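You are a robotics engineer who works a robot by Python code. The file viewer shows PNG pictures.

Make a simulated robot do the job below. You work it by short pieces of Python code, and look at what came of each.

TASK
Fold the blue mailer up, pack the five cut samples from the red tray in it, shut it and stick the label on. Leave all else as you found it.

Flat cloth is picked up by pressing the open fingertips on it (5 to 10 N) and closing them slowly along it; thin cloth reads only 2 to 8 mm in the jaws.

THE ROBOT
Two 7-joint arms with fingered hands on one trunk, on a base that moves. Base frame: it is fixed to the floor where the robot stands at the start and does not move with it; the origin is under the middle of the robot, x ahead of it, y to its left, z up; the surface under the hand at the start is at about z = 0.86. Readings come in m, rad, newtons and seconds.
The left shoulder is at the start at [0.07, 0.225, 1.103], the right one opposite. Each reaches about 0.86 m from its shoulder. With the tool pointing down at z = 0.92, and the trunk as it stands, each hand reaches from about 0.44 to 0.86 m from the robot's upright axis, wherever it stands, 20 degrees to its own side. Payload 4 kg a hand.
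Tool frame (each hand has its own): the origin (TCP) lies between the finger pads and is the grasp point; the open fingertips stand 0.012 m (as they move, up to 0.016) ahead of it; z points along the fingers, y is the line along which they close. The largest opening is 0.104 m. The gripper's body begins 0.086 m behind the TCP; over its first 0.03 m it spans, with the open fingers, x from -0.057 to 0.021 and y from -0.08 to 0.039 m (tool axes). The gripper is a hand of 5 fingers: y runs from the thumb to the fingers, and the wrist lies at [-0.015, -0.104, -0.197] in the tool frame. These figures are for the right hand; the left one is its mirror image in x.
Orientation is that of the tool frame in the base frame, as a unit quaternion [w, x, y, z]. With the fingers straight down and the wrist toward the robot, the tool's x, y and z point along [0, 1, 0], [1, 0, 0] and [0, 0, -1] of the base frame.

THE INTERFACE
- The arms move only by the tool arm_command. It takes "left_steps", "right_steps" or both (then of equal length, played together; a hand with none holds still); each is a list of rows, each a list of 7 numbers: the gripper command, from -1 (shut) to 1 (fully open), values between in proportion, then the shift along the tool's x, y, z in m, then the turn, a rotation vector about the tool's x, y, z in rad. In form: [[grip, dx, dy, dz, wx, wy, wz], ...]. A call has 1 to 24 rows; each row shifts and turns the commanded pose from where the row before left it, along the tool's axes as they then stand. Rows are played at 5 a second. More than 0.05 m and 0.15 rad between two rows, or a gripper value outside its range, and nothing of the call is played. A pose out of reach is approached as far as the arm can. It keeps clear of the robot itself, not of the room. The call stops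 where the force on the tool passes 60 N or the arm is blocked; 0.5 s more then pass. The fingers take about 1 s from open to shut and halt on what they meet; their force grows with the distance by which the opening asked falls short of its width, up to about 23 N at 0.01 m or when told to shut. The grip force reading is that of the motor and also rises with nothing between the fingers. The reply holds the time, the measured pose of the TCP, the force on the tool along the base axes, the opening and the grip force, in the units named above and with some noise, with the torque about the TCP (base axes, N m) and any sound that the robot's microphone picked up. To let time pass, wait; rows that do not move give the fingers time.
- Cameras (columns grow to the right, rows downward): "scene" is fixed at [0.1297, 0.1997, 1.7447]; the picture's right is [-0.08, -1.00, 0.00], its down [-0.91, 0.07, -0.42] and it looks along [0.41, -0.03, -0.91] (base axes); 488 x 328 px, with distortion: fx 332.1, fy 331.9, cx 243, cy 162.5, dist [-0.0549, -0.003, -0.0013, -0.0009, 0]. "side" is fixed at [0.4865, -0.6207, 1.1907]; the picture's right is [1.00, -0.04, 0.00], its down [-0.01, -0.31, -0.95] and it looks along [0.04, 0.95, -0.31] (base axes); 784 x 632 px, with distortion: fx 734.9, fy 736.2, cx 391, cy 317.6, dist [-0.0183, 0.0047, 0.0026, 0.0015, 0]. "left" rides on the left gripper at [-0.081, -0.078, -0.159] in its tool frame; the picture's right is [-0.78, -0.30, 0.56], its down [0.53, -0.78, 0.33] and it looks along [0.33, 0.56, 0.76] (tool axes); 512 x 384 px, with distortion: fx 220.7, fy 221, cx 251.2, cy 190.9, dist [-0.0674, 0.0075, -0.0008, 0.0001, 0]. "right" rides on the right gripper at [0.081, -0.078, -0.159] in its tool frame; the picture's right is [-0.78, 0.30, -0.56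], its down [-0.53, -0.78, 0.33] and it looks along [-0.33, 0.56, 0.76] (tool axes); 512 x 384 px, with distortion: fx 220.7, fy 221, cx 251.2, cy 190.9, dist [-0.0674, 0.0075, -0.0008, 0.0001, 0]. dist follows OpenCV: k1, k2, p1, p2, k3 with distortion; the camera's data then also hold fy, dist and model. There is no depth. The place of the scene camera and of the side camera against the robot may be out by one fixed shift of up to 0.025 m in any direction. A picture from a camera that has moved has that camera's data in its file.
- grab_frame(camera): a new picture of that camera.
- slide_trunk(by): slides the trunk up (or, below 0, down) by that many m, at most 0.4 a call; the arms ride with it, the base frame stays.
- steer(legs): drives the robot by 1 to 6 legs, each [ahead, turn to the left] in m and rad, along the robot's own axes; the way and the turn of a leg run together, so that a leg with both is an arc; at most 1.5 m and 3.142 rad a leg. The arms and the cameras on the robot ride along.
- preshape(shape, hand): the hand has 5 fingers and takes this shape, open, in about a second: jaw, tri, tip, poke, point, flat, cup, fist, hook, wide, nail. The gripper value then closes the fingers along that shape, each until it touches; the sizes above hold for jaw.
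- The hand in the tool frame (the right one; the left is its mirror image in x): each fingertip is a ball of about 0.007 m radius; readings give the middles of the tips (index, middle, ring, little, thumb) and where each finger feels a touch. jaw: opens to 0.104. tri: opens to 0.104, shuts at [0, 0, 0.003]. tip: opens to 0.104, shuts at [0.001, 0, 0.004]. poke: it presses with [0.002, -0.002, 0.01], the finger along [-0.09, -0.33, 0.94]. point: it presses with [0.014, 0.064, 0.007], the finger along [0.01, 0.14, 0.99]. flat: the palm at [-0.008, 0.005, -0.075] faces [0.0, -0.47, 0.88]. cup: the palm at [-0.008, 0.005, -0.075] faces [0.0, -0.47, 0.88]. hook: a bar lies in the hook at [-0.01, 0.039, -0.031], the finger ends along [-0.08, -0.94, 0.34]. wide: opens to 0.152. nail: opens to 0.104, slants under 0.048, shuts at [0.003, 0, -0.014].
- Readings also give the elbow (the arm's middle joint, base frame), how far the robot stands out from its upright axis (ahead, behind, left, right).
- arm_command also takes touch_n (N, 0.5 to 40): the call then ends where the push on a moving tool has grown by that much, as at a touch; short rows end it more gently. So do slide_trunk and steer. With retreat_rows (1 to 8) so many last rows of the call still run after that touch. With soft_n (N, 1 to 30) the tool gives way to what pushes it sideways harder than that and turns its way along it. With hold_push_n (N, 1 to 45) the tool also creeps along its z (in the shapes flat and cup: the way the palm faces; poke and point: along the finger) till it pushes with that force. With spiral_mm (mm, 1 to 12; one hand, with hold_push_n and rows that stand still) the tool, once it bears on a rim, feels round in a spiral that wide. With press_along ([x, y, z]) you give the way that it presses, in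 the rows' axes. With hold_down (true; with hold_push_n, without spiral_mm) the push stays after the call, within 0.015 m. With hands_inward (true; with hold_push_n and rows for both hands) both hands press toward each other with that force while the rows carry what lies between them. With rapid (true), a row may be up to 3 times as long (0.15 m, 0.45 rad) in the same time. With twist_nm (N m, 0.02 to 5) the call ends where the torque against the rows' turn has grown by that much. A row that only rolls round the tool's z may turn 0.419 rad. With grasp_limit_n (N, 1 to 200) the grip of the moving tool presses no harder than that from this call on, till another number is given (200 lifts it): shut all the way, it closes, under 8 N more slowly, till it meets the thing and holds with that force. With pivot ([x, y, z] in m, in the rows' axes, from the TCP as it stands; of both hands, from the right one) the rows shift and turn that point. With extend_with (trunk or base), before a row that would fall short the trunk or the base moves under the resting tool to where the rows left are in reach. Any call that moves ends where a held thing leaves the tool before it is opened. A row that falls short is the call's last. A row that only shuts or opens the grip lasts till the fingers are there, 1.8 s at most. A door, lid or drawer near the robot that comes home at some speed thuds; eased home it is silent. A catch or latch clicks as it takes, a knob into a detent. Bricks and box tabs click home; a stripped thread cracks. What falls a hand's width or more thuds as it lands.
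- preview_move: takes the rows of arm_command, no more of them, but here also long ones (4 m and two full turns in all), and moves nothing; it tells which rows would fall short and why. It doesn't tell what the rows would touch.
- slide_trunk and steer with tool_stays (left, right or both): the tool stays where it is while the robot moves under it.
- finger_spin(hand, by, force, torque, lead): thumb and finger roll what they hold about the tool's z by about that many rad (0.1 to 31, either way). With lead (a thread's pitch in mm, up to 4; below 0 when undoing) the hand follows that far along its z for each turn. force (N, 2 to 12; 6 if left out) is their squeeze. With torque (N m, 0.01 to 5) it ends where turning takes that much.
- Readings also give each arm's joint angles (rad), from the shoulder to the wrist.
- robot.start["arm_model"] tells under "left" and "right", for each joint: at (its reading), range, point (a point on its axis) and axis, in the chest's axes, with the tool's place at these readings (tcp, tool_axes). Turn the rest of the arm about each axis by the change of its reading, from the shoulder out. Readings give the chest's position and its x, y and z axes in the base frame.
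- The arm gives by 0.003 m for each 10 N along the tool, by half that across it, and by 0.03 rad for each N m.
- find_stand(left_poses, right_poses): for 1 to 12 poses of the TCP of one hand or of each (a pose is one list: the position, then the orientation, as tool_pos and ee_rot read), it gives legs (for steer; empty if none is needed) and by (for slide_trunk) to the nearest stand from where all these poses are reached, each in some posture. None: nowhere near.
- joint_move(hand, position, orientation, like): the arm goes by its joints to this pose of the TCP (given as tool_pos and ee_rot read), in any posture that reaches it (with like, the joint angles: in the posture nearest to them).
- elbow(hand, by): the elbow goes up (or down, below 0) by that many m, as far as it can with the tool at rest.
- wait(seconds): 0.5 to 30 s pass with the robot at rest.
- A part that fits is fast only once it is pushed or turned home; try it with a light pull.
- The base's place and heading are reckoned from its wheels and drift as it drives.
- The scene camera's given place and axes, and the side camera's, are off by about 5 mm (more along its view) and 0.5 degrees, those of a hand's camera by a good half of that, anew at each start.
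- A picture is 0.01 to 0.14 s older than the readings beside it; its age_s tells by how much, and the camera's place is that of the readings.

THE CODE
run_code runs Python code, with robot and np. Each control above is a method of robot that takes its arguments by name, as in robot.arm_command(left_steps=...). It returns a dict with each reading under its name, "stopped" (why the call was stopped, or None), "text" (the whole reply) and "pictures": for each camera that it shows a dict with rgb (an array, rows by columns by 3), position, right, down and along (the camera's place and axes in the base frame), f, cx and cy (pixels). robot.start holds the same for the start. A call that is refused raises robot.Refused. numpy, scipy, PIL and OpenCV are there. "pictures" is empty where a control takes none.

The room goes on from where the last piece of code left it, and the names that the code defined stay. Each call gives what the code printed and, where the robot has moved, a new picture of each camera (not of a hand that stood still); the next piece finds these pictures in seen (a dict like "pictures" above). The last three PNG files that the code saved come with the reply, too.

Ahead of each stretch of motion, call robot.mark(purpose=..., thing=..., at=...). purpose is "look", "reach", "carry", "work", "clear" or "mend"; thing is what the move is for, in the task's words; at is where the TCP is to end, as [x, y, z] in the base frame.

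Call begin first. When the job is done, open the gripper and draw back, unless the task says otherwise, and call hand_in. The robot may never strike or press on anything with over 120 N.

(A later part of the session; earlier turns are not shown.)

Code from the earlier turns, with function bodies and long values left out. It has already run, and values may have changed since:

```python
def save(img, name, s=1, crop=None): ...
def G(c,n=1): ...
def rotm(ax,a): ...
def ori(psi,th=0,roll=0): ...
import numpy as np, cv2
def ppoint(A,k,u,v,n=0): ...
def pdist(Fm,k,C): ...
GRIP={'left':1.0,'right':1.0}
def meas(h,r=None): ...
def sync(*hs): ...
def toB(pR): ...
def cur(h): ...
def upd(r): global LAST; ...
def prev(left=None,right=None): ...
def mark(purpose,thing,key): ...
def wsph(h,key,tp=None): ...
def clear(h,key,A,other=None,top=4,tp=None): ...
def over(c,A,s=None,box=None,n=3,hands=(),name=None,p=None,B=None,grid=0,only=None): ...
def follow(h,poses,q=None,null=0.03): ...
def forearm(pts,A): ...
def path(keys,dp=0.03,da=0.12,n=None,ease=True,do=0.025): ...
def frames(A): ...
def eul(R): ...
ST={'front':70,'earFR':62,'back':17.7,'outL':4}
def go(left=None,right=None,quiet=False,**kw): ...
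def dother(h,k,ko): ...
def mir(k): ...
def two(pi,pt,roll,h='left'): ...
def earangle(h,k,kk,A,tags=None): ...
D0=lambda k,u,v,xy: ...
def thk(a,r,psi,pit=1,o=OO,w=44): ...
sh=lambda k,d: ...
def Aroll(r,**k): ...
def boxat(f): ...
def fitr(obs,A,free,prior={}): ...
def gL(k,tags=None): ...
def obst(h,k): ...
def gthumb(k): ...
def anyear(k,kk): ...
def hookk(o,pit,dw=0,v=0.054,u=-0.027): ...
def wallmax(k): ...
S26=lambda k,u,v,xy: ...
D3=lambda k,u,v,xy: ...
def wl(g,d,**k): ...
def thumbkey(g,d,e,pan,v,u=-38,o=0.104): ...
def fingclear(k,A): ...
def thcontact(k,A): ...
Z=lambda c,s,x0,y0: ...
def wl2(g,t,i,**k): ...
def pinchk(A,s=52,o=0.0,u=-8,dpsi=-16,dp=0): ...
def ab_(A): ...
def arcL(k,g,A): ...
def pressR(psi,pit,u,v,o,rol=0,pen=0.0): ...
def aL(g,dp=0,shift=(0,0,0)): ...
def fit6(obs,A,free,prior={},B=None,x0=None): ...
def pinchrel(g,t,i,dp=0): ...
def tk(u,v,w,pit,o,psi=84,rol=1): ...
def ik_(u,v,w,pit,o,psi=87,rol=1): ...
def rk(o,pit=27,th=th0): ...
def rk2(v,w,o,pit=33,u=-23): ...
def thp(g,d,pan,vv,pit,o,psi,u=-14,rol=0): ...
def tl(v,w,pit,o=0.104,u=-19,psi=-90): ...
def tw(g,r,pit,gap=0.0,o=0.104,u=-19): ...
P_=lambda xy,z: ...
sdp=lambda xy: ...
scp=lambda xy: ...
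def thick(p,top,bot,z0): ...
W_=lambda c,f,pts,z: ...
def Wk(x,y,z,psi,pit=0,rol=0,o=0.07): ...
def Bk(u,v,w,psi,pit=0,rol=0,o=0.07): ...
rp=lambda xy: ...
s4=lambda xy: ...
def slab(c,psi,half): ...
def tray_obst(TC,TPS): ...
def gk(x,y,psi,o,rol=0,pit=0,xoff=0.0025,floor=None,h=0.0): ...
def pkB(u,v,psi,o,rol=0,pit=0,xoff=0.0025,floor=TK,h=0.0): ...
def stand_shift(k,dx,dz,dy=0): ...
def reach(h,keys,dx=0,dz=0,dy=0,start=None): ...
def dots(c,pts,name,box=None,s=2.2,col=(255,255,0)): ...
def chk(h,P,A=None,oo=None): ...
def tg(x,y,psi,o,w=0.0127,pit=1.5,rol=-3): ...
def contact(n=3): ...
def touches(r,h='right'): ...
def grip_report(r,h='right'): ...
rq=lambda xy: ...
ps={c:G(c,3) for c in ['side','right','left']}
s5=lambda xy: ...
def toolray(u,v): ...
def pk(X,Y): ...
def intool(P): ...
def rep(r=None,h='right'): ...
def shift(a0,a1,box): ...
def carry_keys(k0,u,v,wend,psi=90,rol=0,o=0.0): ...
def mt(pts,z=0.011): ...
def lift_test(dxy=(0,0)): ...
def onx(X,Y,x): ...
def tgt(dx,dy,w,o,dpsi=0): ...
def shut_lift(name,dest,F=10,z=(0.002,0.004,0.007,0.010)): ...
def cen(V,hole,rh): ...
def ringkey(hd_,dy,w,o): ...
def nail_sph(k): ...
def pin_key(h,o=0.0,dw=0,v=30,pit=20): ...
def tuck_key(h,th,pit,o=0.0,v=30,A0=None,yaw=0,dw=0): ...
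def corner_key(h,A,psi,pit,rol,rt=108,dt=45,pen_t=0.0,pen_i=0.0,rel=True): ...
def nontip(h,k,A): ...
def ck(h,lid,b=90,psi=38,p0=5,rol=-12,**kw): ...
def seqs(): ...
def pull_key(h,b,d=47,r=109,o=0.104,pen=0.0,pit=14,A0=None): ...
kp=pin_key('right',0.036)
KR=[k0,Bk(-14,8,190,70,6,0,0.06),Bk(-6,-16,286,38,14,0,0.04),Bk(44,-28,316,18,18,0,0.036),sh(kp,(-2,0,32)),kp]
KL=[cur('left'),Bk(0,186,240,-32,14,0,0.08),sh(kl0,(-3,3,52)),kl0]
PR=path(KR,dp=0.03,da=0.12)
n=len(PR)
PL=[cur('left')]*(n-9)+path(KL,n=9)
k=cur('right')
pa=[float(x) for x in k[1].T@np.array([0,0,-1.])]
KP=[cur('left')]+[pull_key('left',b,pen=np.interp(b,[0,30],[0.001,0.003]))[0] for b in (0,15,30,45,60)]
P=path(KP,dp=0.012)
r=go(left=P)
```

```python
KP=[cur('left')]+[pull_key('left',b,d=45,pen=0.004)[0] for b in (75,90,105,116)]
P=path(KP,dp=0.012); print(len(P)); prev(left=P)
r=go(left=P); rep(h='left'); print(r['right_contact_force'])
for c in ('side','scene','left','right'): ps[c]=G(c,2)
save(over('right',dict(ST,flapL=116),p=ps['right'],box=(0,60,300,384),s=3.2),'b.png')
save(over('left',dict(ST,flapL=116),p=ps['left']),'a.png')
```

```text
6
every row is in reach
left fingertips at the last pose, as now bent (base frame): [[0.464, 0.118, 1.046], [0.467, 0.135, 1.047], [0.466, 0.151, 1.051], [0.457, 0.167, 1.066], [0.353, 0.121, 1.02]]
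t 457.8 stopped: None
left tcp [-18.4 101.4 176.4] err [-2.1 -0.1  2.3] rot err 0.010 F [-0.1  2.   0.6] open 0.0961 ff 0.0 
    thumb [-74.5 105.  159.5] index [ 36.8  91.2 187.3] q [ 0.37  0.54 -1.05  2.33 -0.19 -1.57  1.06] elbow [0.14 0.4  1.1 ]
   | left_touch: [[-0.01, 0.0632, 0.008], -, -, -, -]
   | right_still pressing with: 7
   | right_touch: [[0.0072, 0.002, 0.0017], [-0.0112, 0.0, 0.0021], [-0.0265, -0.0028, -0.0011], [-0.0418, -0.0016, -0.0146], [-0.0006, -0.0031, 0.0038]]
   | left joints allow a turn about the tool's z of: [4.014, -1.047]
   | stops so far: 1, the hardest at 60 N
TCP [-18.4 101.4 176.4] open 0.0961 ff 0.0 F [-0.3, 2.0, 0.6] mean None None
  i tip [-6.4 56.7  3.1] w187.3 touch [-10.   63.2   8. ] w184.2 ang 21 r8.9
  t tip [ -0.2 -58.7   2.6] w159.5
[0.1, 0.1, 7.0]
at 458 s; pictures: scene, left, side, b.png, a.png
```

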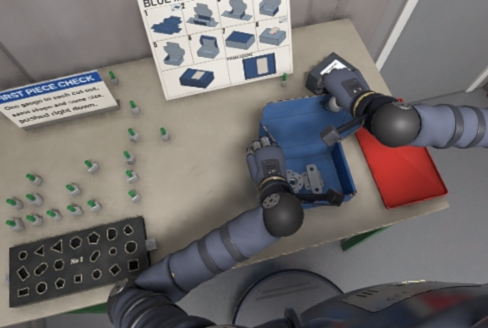

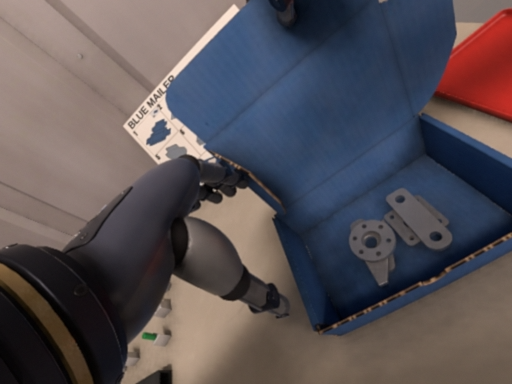

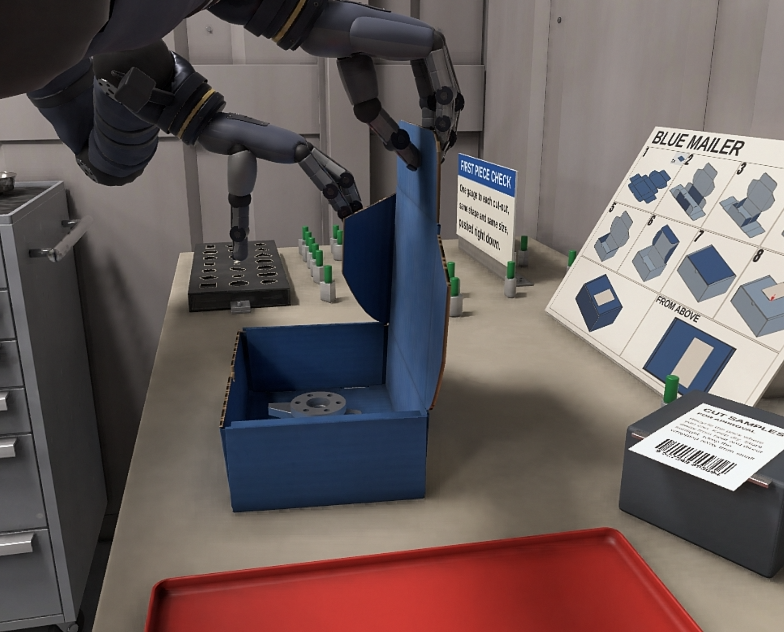

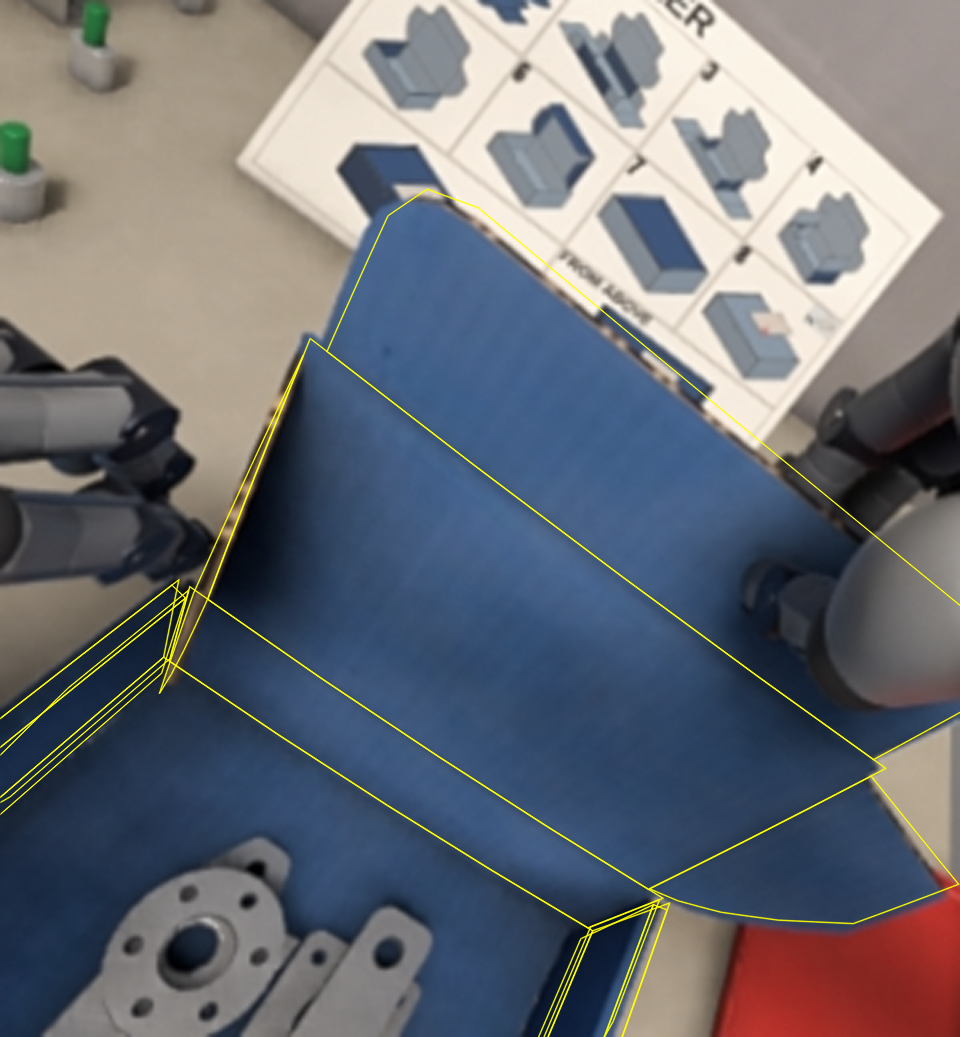

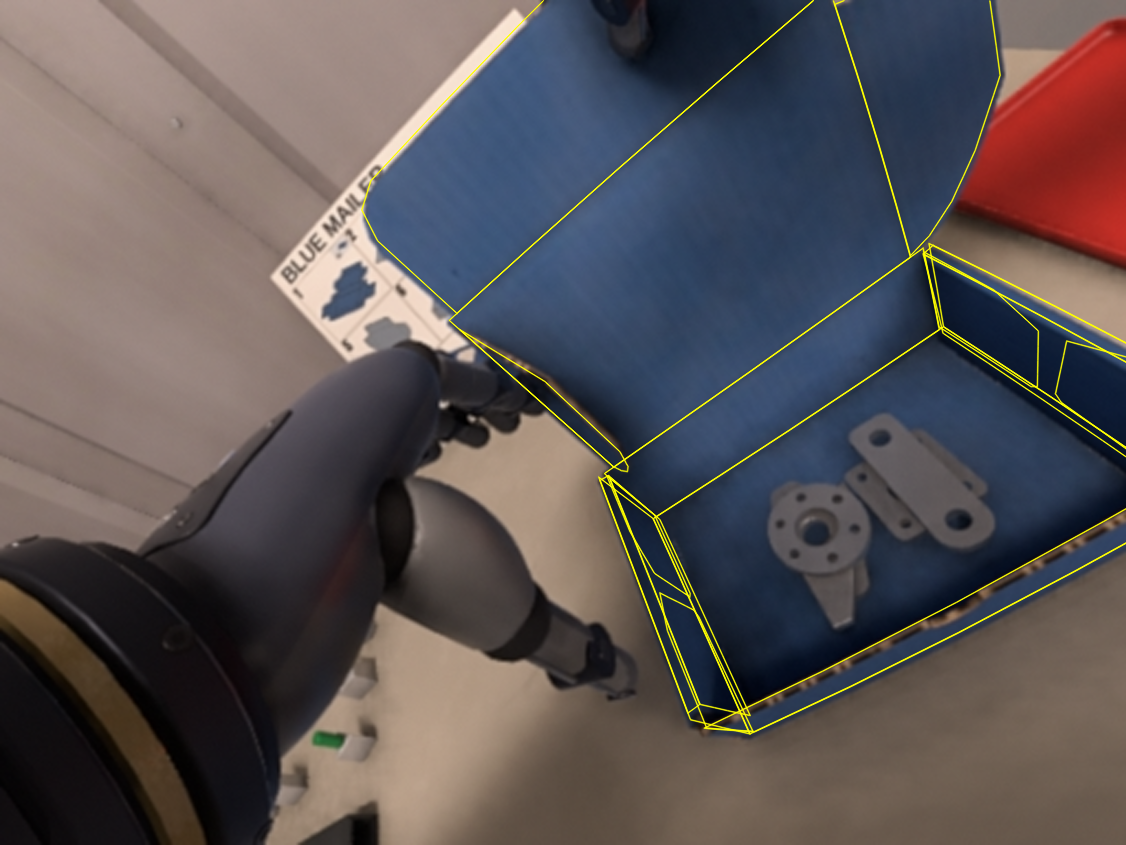

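```python
A1=dict(ST,flapL=60)
kpl=pin_key('left',0.036,v=35); kr0=sh(pull_key('right',0)[0],(7,0,0))
k0=cur('right'); k0=(toB(meas('right'))[0],k0[1],0.0)
KR=[(k0[0]+[0,0,0.002],k0[1],0.036),sh((k0[0],k0[1],0.055),(-6,-40,8)),(np.array([0.064,-0.140,0.262]),ori(14,16),0.095),sh(kr0,(0,0,40)),kr0]
KL=[cur('left'),Bk(-14,130,196,-8,14,0,0.104),Bk(-6,132,246,-10,16,0,0.07),Bk(16,88,304,-10,18,0,0.04),Bk(56,48,320,-10,20,0,0.036),sh(kpl,(-2,0,32)),kpl]
PL=path(KL,dp=0.028); n=len(PL); PR=[KR[0]]*2+path(KR,n=n-4); PR+= [PR[-1]]*(n-len(PR))
for a,b in zip(PL,PR): print(np.round(b[0]*1e3),clear('right',b,A1,other=a,top=2),'|',np.round(a[0]*1e3),clear('left',a,A1,top=2),'| %.0f'%(dother('left',a,b)[0]*1e3))
prev(left=PL,right=PR)
```

```text
[ 87. -29. 271.] tuck/index3 14 tuck/index2 16 | [-16. 114. 180.] flapL/ring3 -4 flapL/ring2 1 | 73
[ 87. -29. 271.] tuck/index3 14 tuck/index2 16 | [-14. 130. 199.] flapL/middle3 -1 flapL/middle2 15 | 66
[ 85. -44. 275.] tuck/index3 15 tuck/index2 18 | [-10. 132. 226.] flapL/middle3 22 flapL/middle2 40 | 63
[ 80. -75. 277.] tuck/index3 16 tuck/index2 20 | [ -5. 131. 252.] tuck/index2 46 tuck/index3 47 | 73
[  73. -106.  273.] tuck/index3 17 tuck/index2 19 | [  2. 119. 275.] tuck/middle2 44 tuck/middle3 45 | 84
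[  65. -135.  264.] tuck/index2 23 tuck/index3 23 | [  9. 101. 294.] tuck/middle2 42 tuck/middle3 43 | 95
[  59. -160.  246.] tuck/index2 33 tuck/index3 34 | [ 21.  82. 308.] tuck/middle3 37 tuck/middle2 41 | 105
[  55. -175.  218.] flapR/index3 29 flapR/index2 38 | [ 38.  63. 316.] tuck/middle3 29 tuck/middle2 41 | 115
[  55. -176.  187.] flapR/index3 13 flapR/index2 13 | [ 59.  46. 320.] tuck/middle3 25 tuck/middle2 43 | 123
[  55. -176.  171.] flapR/index2 6 flapR/index3 10 | [ 81.  37. 310.] tuck/index3 22 tuck/index2 37 | 122
[  55. -176.  171.] flapR/index2 6 flapR/index3 10 | [ 88.  35. 285.] tuck/index3 14 tuck/index2 21 | 103
[  55. -176.  171.] flapR/index2 6 flapR/index3 10 | [ 88.  35. 271.] tuck/thumb3 13 tuck/index2 16 | 94
every row is in reach
left fingertips at the last pose, as now bent (base frame): [[0.567, 0.058, 1.145], [0.577, 0.074, 1.15], [0.577, 0.09, 1.154], [0.567, 0.107, 1.169], [0.464, 0.07, 1.111]]
right fingertips at the last pose, as now bent (base frame): [[0.511, -0.137, 1.029], [0.515, -0.154, 1.027], [0.518, -0.17, 1.03], [0.523, -0.186, 1.042], [0.501, -0.148, 1.026]]
at 460 s; pictures: scene, side
```

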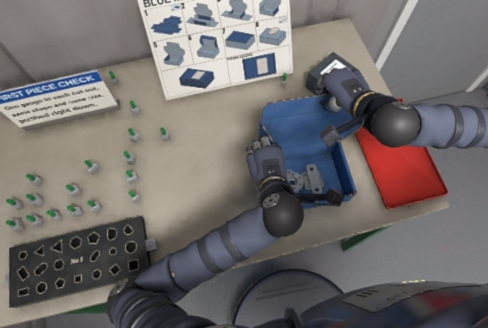

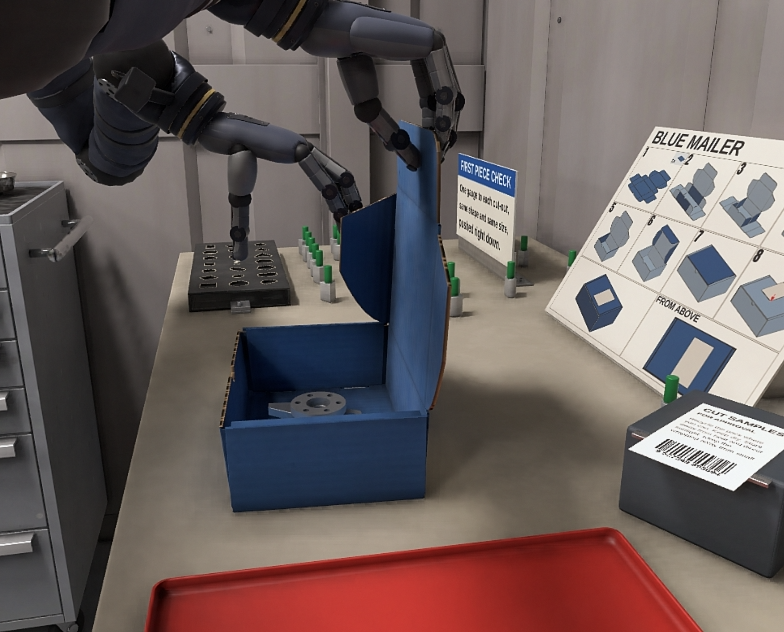

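```python
sync('right'); k0=cur('right')
KL=[cur('left'),Bk(-15,136,190,-8,14,0,0.104),Bk(-6,140,244,-10,16,0,0.07),Bk(16,92,304,-10,18,0,0.04),Bk(56,48,320,-10,20,0,0.036),sh(kpl,(-2,0,32)),kpl]
PL=path(KL,dp=0.024); n=len(PL)
KR[0]=(k0[0]+[0,0,0.001],k0[1],0.036)
PR=[k0]*2+[KR[0]]+path(KR,n=n-4); PR+=[PR[-1]]*(n-len(PR))
print(n,min(dother('left',a,b)[0] for a,b in zip(PL,PR)))
mark('reach','mailer lid',kpl)
r=go(left=PL,right=PR)
for c in ('side','scene'): ps[c]=G(c,2)
save(over('scene',A1,p=ps['scene'],box=(200,80,400,230),s=5.5),'b.png')
save(over('side',A1,p=ps['side'],box=(180,0,520,540),s=2.0),'a.png')
```

```text
14 0.06372517277323814
t 463.6 stopped: None
left tcp [ 86.9  37.2 272.5] err [-1.   2.2  1.4] rot err 0.006 F [-0.4  1.  -0.4] open 0.0358 ff 0.1 
    thumb [ 63.6  40.8 260.9] index [110.7  26.5 276.8] q [ 0.73  0.34 -1.    2.11  0.04 -1.56  0.93] elbow [0.26 0.35 1.14]
right tcp [  51.  -176.4  167.3] err [-3.8 -0.6 -3.6] rot err 0.005 F [1.4 0.5 0. ] open 0.0982 ff 0.1 
    thumb [  -2.9 -192.   150.9] index [ 102.9 -154.9  178.7] q [ 0.8   1.13 -1.33  2.18  0.23 -0.86  1.18] elbow [ 0.24 -0.49  1.26]
   | left joints allow a turn about the tool's z of: [4.363, -0.873]
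   | right joints allow a turn about the tool's z of: [1.92, -0.524]
   | stops so far: 1, the hardest at 60 N
at 464 s; pictures: scene, right, left, side, b.png, a.png
```

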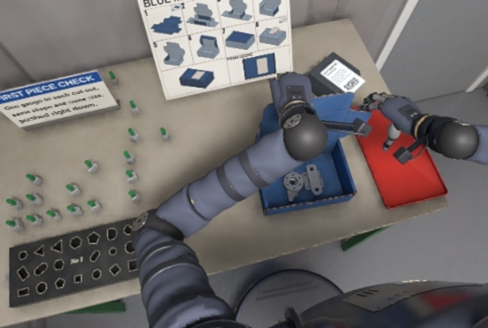

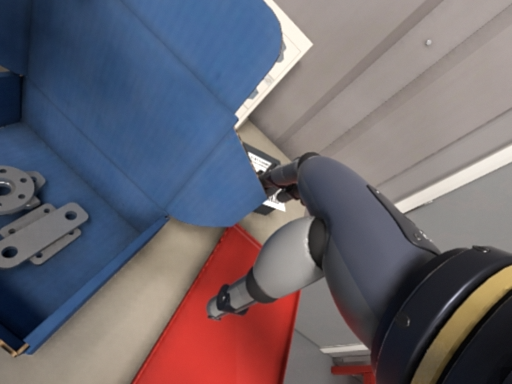

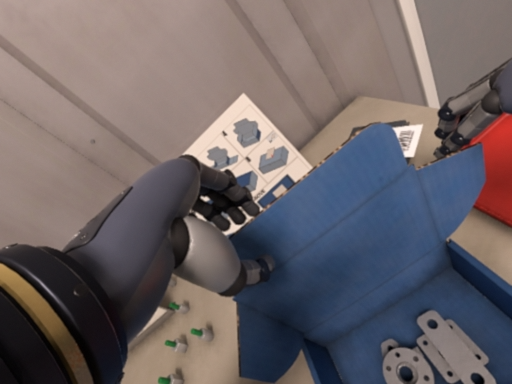

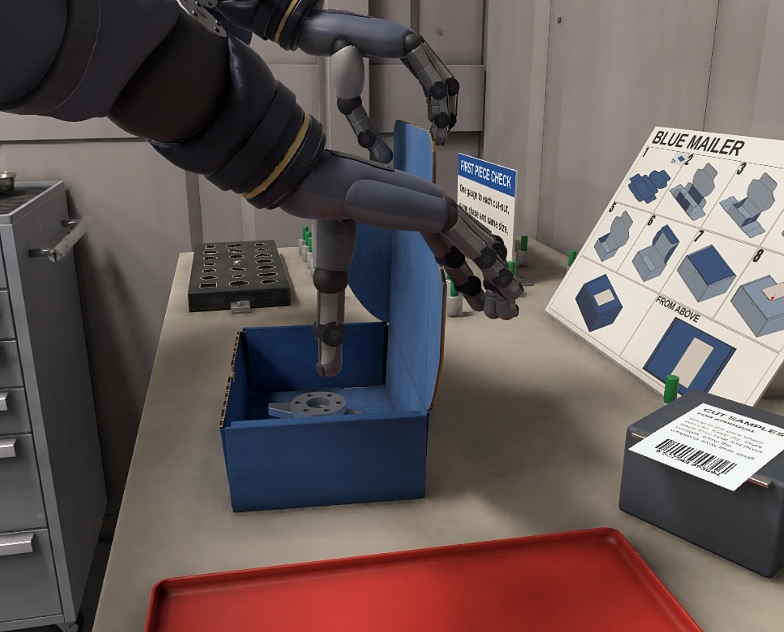

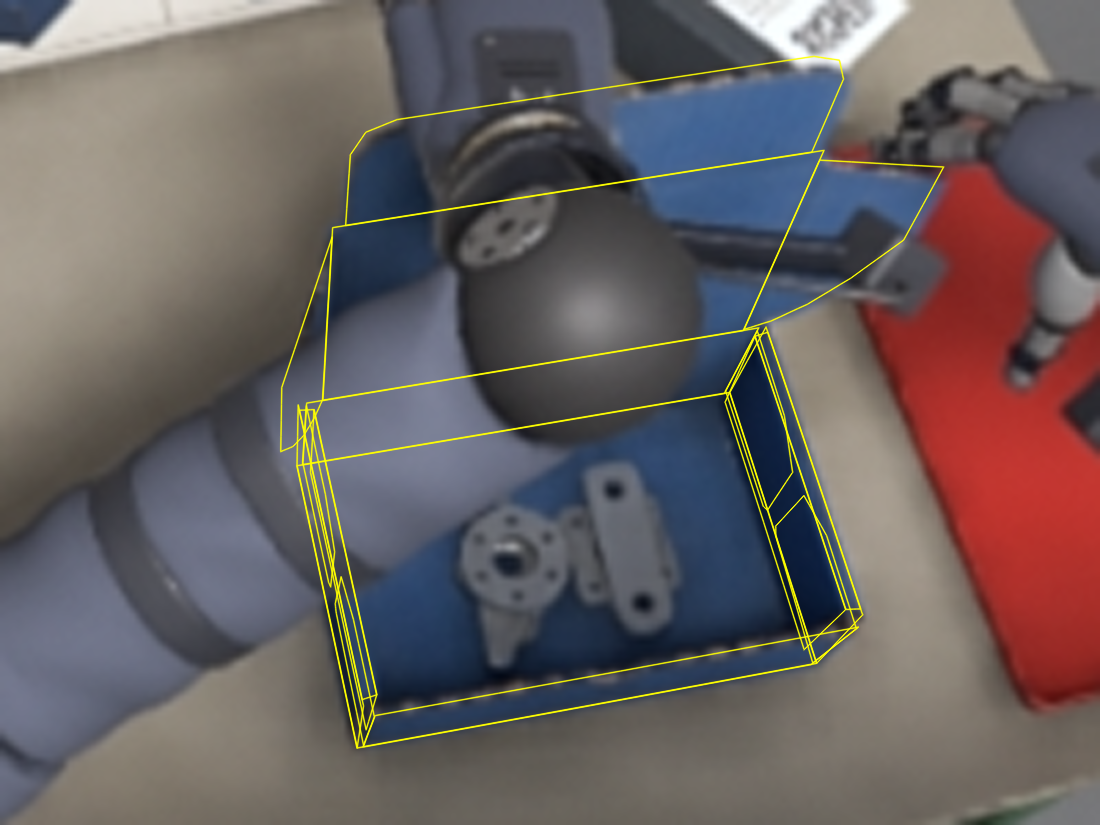

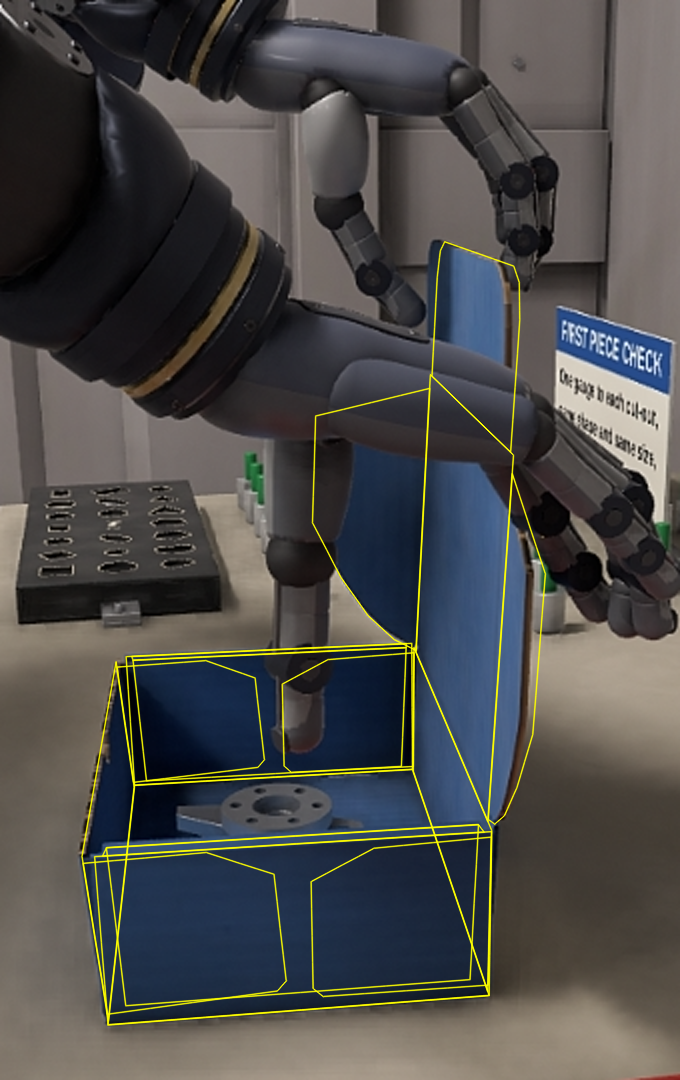

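```python
k=cur('left'); k=sh((k[0],k[1],0.0),(-1.5,0,0))
r=go(left=[k]*2,grasp_limit_n=18,quiet=True); rep(h='left')
mark('work','mailer lid',sh(k,(0,0,-4)))
pa=[float(x) for x in k[1].T@np.array([0,0,-1.])]
r=go(left=[sh(k,(0,0,-2))]+[sh(k,(0,0,-3))]*2,hold_push_n=7,press_along=pa,hold_down=True,quiet=True); rep(h='left')
KP=[cur('right')]+[pull_key('right',b,d=np.interp(b,[30,75],[47,45]),pen=np.interp(b,[0,30,75],[0.002,0.003,0.004]))[0] for b in (0,15,30,45,60,75,90,105,116)]
KP=[KP[0]]+[sh(k,(0.5,0,2)) for k in KP[1:]]
P=path(KP,dp=0.013); print(len(P))
mark('work','mailer right flap',P[-1])
r=go(right=P); rep(); print(r['left_contact_force'])
for c in ('left','side','scene'): ps[c]=G(c,1)
A2=dict(ST,flapL=55,flapR=116)
save(over('left',A2,p=ps['left']),'a.png')
```

```text
TCP [ 86.2  36.5 272.2] open 0.0191 ff 0.0 F [0.6, 0.9, -0.9] mean None None
  i tip [-6.  16.1  3.5] w274.4
  t tip [  0.  -18.2   3.1] w263.1
TCP [ 84.1  37.2 261.5] open 0.0001 ff 17.9 F [-1.4, 1.8, 4.0] mean None None
  i tip [-8.1  5.7  4. ] w259.6 touch [-7.9  0.   3.2] w258.5 ang 12 r5.8
  m tip [10.2  3.4  2.7] w260.1 touch [ 9.7 -1.6  1.8] w259.3 ang 9 r5.1
  r tip [28.1  2.4  1. ] w261.4 touch [26.9 -4.   0.3] w259.9 ang 13 r6.5
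  l tip [ 43.    2.9 -11.6] w273.5 touch [ 42.3  -2.5 -15.1] w274.9 ang -13 r6.5
  t tip [-1.6 -7.8  1.4] w257.5 touch [ 0.1 -3.9  4.5] w255.9 ang 18 r5.3
11
t 468.2 stopped: None
right tcp [ -18.7 -103.3  171.4] err [-3.  -1.8 -4.7] rot err 0.011 F [-1.3 -1.9  1. ] open 0.0982 ff 0.1 
    thumb [ -74.6 -107.5  154.9] index [ 36.2 -93.6 180.6] q [ 0.67  0.85 -1.35  2.39 -0.04 -1.48  1.39] elbow [ 0.26 -0.43  1.18]
   | left_still pressing with: 7
   | left_touch: [[-0.0051, 0.0015, 0.0028], [0.0106, -0.0025, 0.0022], [0.0273, -0.0042, -0.0004], [0.0427, -0.0032, -0.0138], [0.0008, -0.0039, 0.0043]]
   | right_touch: [[0.0105, 0.0626, 0.0086], -, -, -, -]
   | right joints allow a turn about the tool's z of: [1.222, -5.411]
   | stops so far: 1, the hardest at 60 N
TCP [ -18.7 -103.3  171.4] open 0.0982 ff 0.1 F [-1.1, -2.0, 1.0] mean None None
  i tip [ 5.9 56.   4.3] w180.6 touch [10.5 62.6  8.6] w177.9 ang 17 r9.1
  t tip [ -0.2 -58.4   2.6] w154.9
[-0.6, -0.1, 7.9]
at 468 s; pictures: scene, right, left, side, a.png
```

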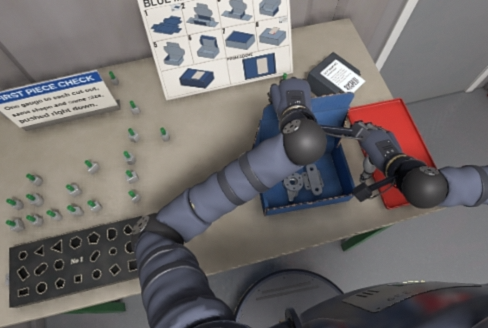

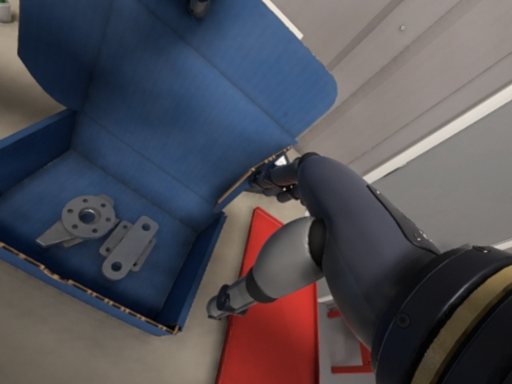

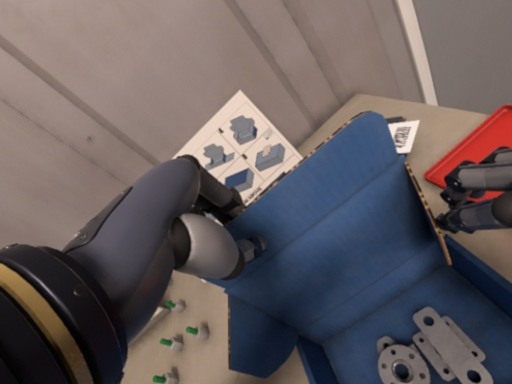

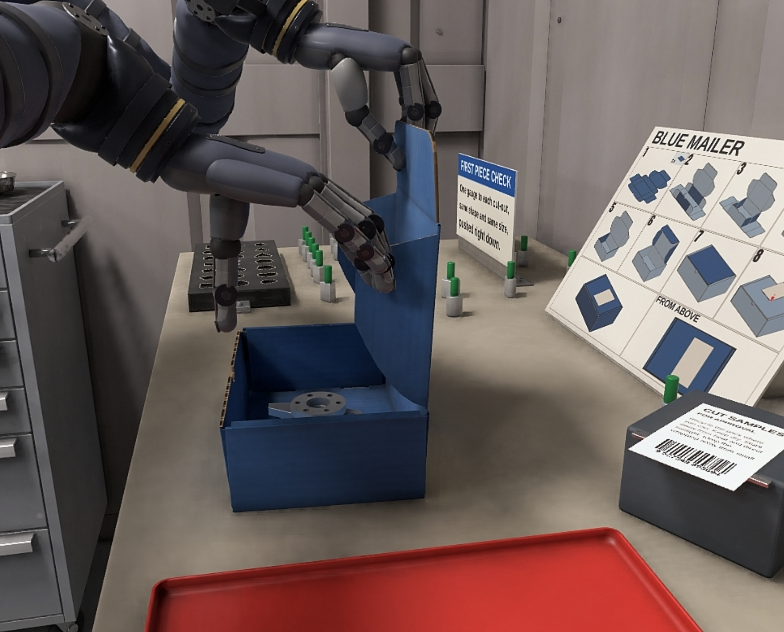

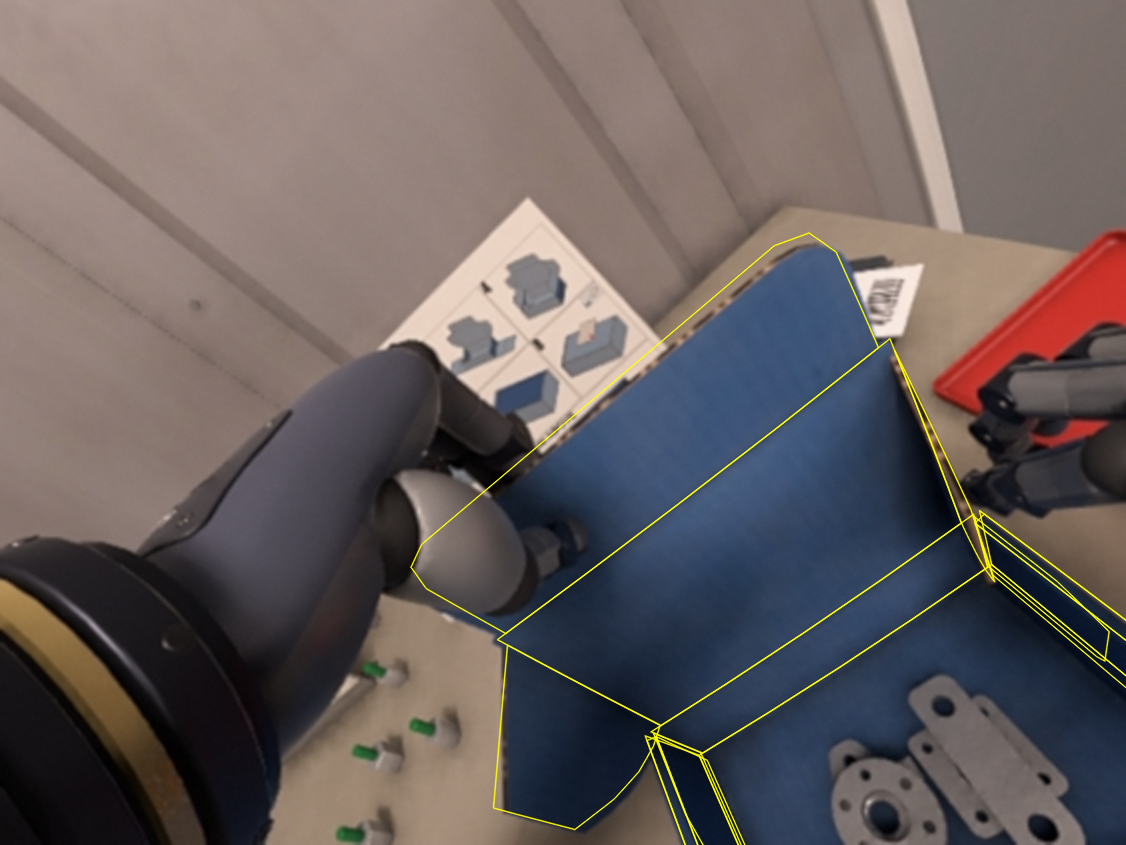

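```python
pL,RL=toB(meas('left')); print(np.round(pL*1e3,1),eul(RL))
cre=ppoint(ST,'lid',299,0); Lp=np.hypot(pL[0]-cre[0],pL[2]-cre[2]); th0=np.degrees(np.arctan2(cre[0]-pL[0],pL[2]-cre[2]))+3; print(Lp,th0)
Rl0=cur('left')[1]
def tk(th,pit,o=0.0,dw=-0.001):
    a=np.radians(th-3); return (np.array([cre[0]-Lp*np.sin(a),pL[1],cre[2]+Lp*np.cos(a)+dw]),rotm([0,1,0],-np.radians(pit-20))@Rl0,o)
TKS=[(th0,20),(11,38),(23,53),(45,67),(70,74),(95,78),(117,82)]
kw_=Bk(62,-162,196,44,5,8,0.085)
KR=[cur('right'),Bk(-8,-146,182,10,13,0,0.104),Bk(28,-176,192,26,9,4,0.10),kw_]
PR=path(KR,dp=0.024)
for b in PR: print(np.round(b[0]*1e3),clear('right',b,dict(ST,flapL=57,flapR=57),other=cur('left'),top=3))
F=follow('left',[tk(*a) for a in TKS])
for (th,pit),f in zip(TKS,F):
    A=dict(ST,flapL=57,flapR=57,tuck=th); k=tk(th,pit,0.003)
    C,Rr,T=wsph('left',k); Fm=frames(A)
    print(th,pit,np.round(k[0]*1e3),np.round(f[0],2),'e%.3f'%f[1],'fore %.0f %s'%(forearm(f[2],A)[0]*1e3,forearm(f[2],A)[1]),{p_:round((pdist(Fm,p_,C)[0]-Rr).min()*1e3) for p_ in ('lid','flapL','front','topL')},'other %.0f'%(dother('left',k,kw_)[0]*1e3),'R:',clear('right',kw_,A,top=1))
```

```text
[ 84.4  36.3 260.9] [-10.   20.    0.2]
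0.03772024897479837 4.519844489975142
[ -15. -112.  177.] flapR/ring3 -7 flapR/ring2 -2 lid/index3 30
[ -12. -134.  180.] flapR/middle3 -4 flapR/middle2 -2 lid/index3 29
[  -4. -153.  184.] flapR/index3 -5 flapR/index2 -1 lid/index3 32
[   9. -167.  188.] flapR/index3 9 flapR/index2 10 lid/index3 33
[  23. -175.  191.] flapR/index3 18 flapR/index2 18 lid/index3 33
[  35. -176.  193.] flapR/index3 20 flapR/index2 20 lid/index3 28
[  46. -174.  195.] flapR/index2 19 flapR/index3 19 lid/index3 23
[  57. -167.  196.] flapR/index2 14 flapR/index3 15 lid/index2 16
[  62. -162.  196.] flapR/index2 10 flapR/index3 10 lid/index2 11
4.519844489975142 20 [ 84.  36. 260.] [ 0.71  0.35 -1.01  2.11  0.02 -1.54  0.94] e0.000 fore 156 tuck {'lid': 22, 'flapL': 59, 'front': 231, 'topL': 182} other 121 R: flapR/index2 10
11 38 [ 80.  36. 260.] [ 0.6   0.41 -1.15  2.15 -0.42 -1.36  1.06] e0.000 fore 161 tuck {'lid': 20, 'flapL': 61, 'front': 221, 'topL': 180} other 128 R: flapR/index2 10
23 53 [ 73.  36. 258.] [ 0.5   0.45 -1.24  2.11 -0.85 -1.23  1.23] e0.000 fore 163 flapL {'lid': 19, 'flapL': 61, 'front': 182, 'topL': 179} other 142 R: flapR/index2 10
45 67 [ 60.  36. 250.] [ 0.43  0.46 -1.32  1.99 -1.27 -1.19  1.46] e0.000 fore 135 front {'lid': 20, 'flapL': 59, 'front': 131, 'topL': 136} other 143 R: flapR/index2 10
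70 74 [ 51.  36. 237.] [ 0.39  0.45 -1.36  1.89 -1.49 -1.21  1.61] e0.000 fore 104 front {'lid': 24, 'flapL': 55, 'front': 99, 'topL': 106} other 144 R: flapR/index2 10
95 78 [ 48.  36. 221.] [ 0.38  0.44 -1.38  1.79 -1.61 -1.25  1.71] e0.000 fore 79 front {'lid': 20, 'flapL': 48, 'front': 74, 'topL': 83} other 143 R: flapR/index2 10
117 82 [ 51.  36. 207.] [ 0.39  0.41 -1.4   1.67 -1.71 -1.29  1.82] e0.000 fore 53 front {'lid': 16, 'flapL': 41, 'front': 48, 'topL': 60} other 142 R: flapR/index2 10
at 468 s; pictures: none, as the robot has not moved
```

```python
sync('left'); k0=cur('left'); k0=(k0[0]+[0,0,-0.002],k0[1],0.0)
PL=[k0]*3+path([k0]+[tk(*a) for a in TKS[1:4]],dp=0.012,da=0.11)
print(len(PL),len(PR))
mark('work','mailer tuck',tk(117,82))
r=go(left=PL,right=PR); rep(h='left')
for c in ('side',): ps[c]=G(c,2)
save(over('side',dict(ST,flapL=57,flapR=57,tuck=45),p=ps['side'],box=(180,0,520,540),s=2.0),'a.png')
save(over('right',dict(ST,flapL=57,flapR=57,tuck=45)),'b.png')
```

```text
12 9
t 472.1 stopped: None
left tcp [ 59.4  36.  248.8] err [-0.8 -0.3 -1.4] rot err 0.005 F [-1.5  1.   5. ] open 0.0001 ff 17.5 
    thumb [ 58.   37.6 239.6] index [ 64.5  30.  251.9] q [ 0.44  0.46 -1.34  1.98 -1.26 -1.21  1.48] elbow [0.17 0.38 1.1 ]
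right tcp [  59.7 -163.4  190.3] err [-2.3 -1.4 -5.7] rot err 0.003 F [-0.2 -0.8 -0.2] open 0.0843 ff 0.0 
    thumb [  22.7 -196.9  183.5] index [  90.4 -125.2  191.6] q [ 1.12  1.12 -1.44  1.93  1.39 -0.64  0.06] elbow [ 0.27 -0.48  1.3 ]
   | left_touch: [[-0.0046, 0.0008, 0.0036], [0.0099, -0.0011, 0.0021], [0.0267, -0.0041, -0.0013], [0.0427, -0.0017, -0.0132], [0.0016, -0.0041, 0.0036]]
   | left joints allow a turn about the tool's z of: [3.491, -1.571]
   | right joints allow a turn about the tool's z of: [2.793, -3.142]
   | stops so far: 1, the hardest at 60 N
TCP [ 59.4  36.  248.8] open 0.0001 ff 17.5 F [-1.6, 0.8, 5.0] mean None None
  i tip [-4.9  5.7  3.8] w251.9 touch [-4.6  0.8  3.6] w247.5 ang 62 r4.9
  m tip [11.4  2.9  2.6] w251.8 touch [ 9.9 -1.1  2.1] w248.2 ang 57 r4.3
  r tip [27.9  1.7  1. ] w253.4 touch [26.7 -4.1 -1.3] w248.9 ang 45 r6.4
  l tip [ 44.    2.5 -11.9] w261.2 touch [ 42.7  -1.7 -13.2] w257.8 ang 49 r4.6
  t tip [ 0.3 -9.2  2.3] w239.6 touch [ 1.6 -4.1  3.6] w243.8 ang -52 r5.4
at 472 s; pictures: scene, right, left, side, a.png, b.png
```

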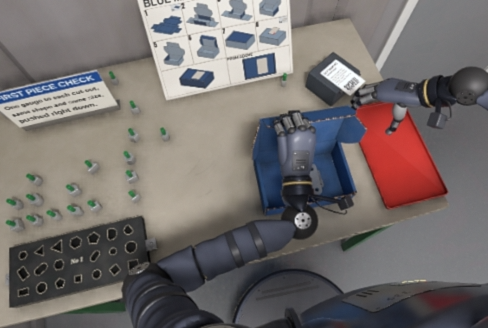

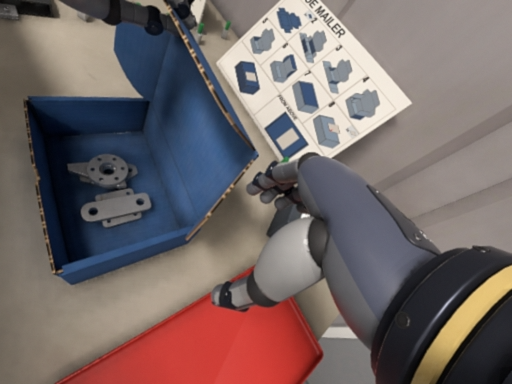

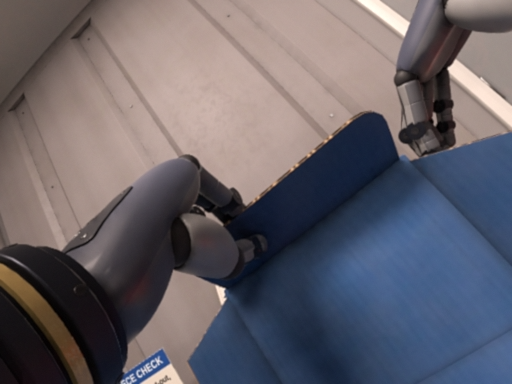

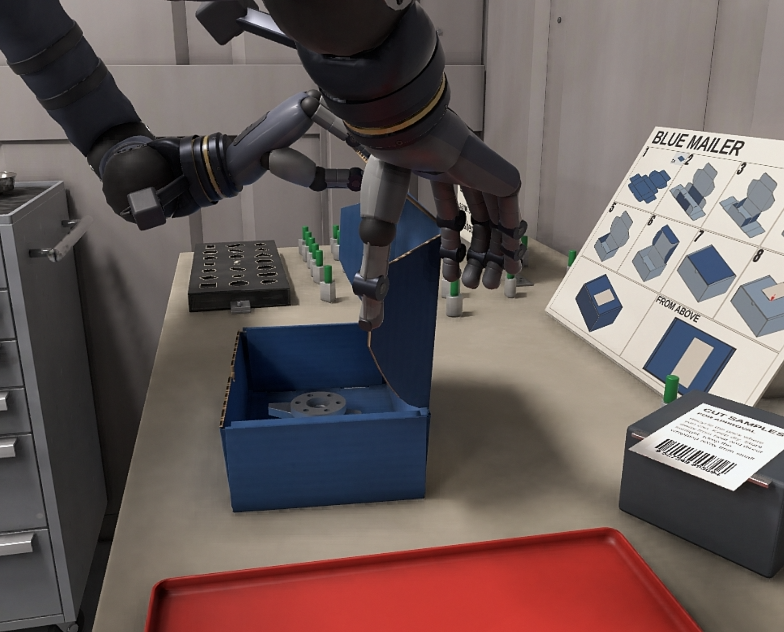

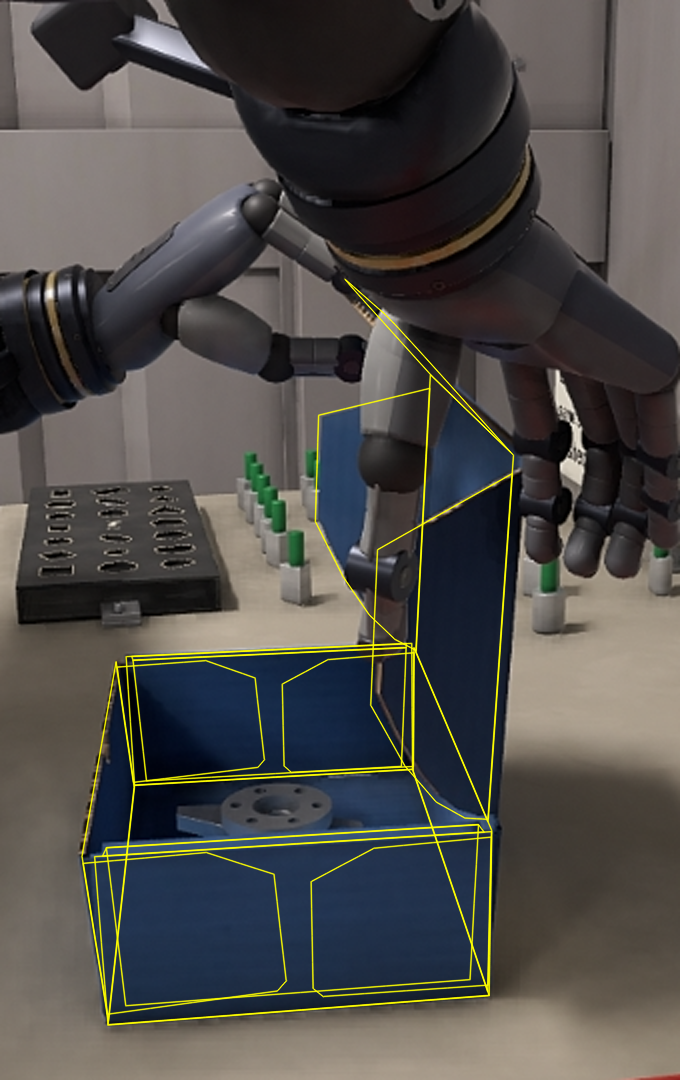

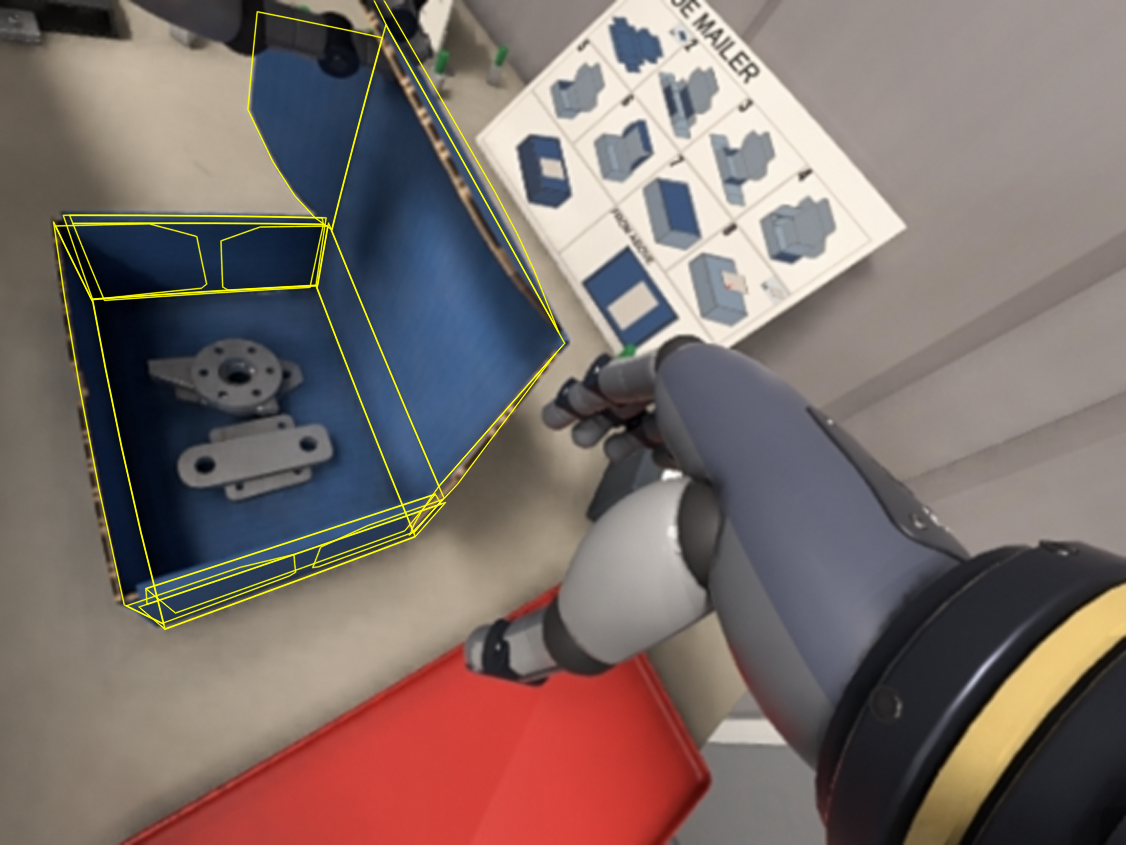

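```python
sync('right')
PL=path([cur('left')]+[tk(*a,dw=0.001) for a in TKS[4:]],dp=0.011,da=0.11); print(len(PL))
r=go(left=PL); rep(h='left')
for c in ('side','right'): ps[c]=G(c,2)
A3=dict(ST,flapL=57,flapR=57,tuck=117)
save(over('side',A3,p=ps['side'],box=(180,0,520,540),s=2.0),'a.png')
save(over('right',A3,p=ps['right']),'b.png')
```

```text
6
t 473.6 stopped: None
left tcp [ 50.5  35.7 216.1] err [-0.5 -0.6  7.2] rot err 0.029 F [-0.2  0.1 16.2] open 0.0001 ff 18.3 
    thumb [ 51.8  37.3 206.8] index [ 55.7  31.1 222.6] q [ 0.42  0.41 -1.44  1.67 -1.7  -1.34  1.81] elbow [0.16 0.36 1.09]
   | left_touch: [[-0.0036, 0.0028, 0.0058], [0.0103, 0.0021, 0.0074], [0.0274, -0.0037, 0.0014], -, [0.0014, -0.0025, -0.0008]]
   | left joints allow a turn about the tool's z of: [4.363, -1.92]
   | stops so far: 1, the hardest at 60 N
TCP [ 50.5  35.7 216.1] open 0.0001 ff 18.3 F [-0.2, 0.1, 16.2] mean None None
  i tip [-3.2  7.6  4.6] w222.6 touch [-3.6  2.8  5.8] w217.6 ang 82 r5.0
  m tip [12.1  5.   4.6] w222.3 touch [10.3  2.1  7.4] w218.8 ang 51 r4.4
  r tip [28.8  2.   1.5] w222.2 touch [27.4 -3.7  1.4] w216.4 ang 81 r5.9
  t tip [ 0.3 -9.2  2.3] w206.8 touch [ 1.4 -2.5 -0.8] w213.9 ang -72 r7.5
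at 474 s; pictures: scene, left, side, a.png, b.png
```

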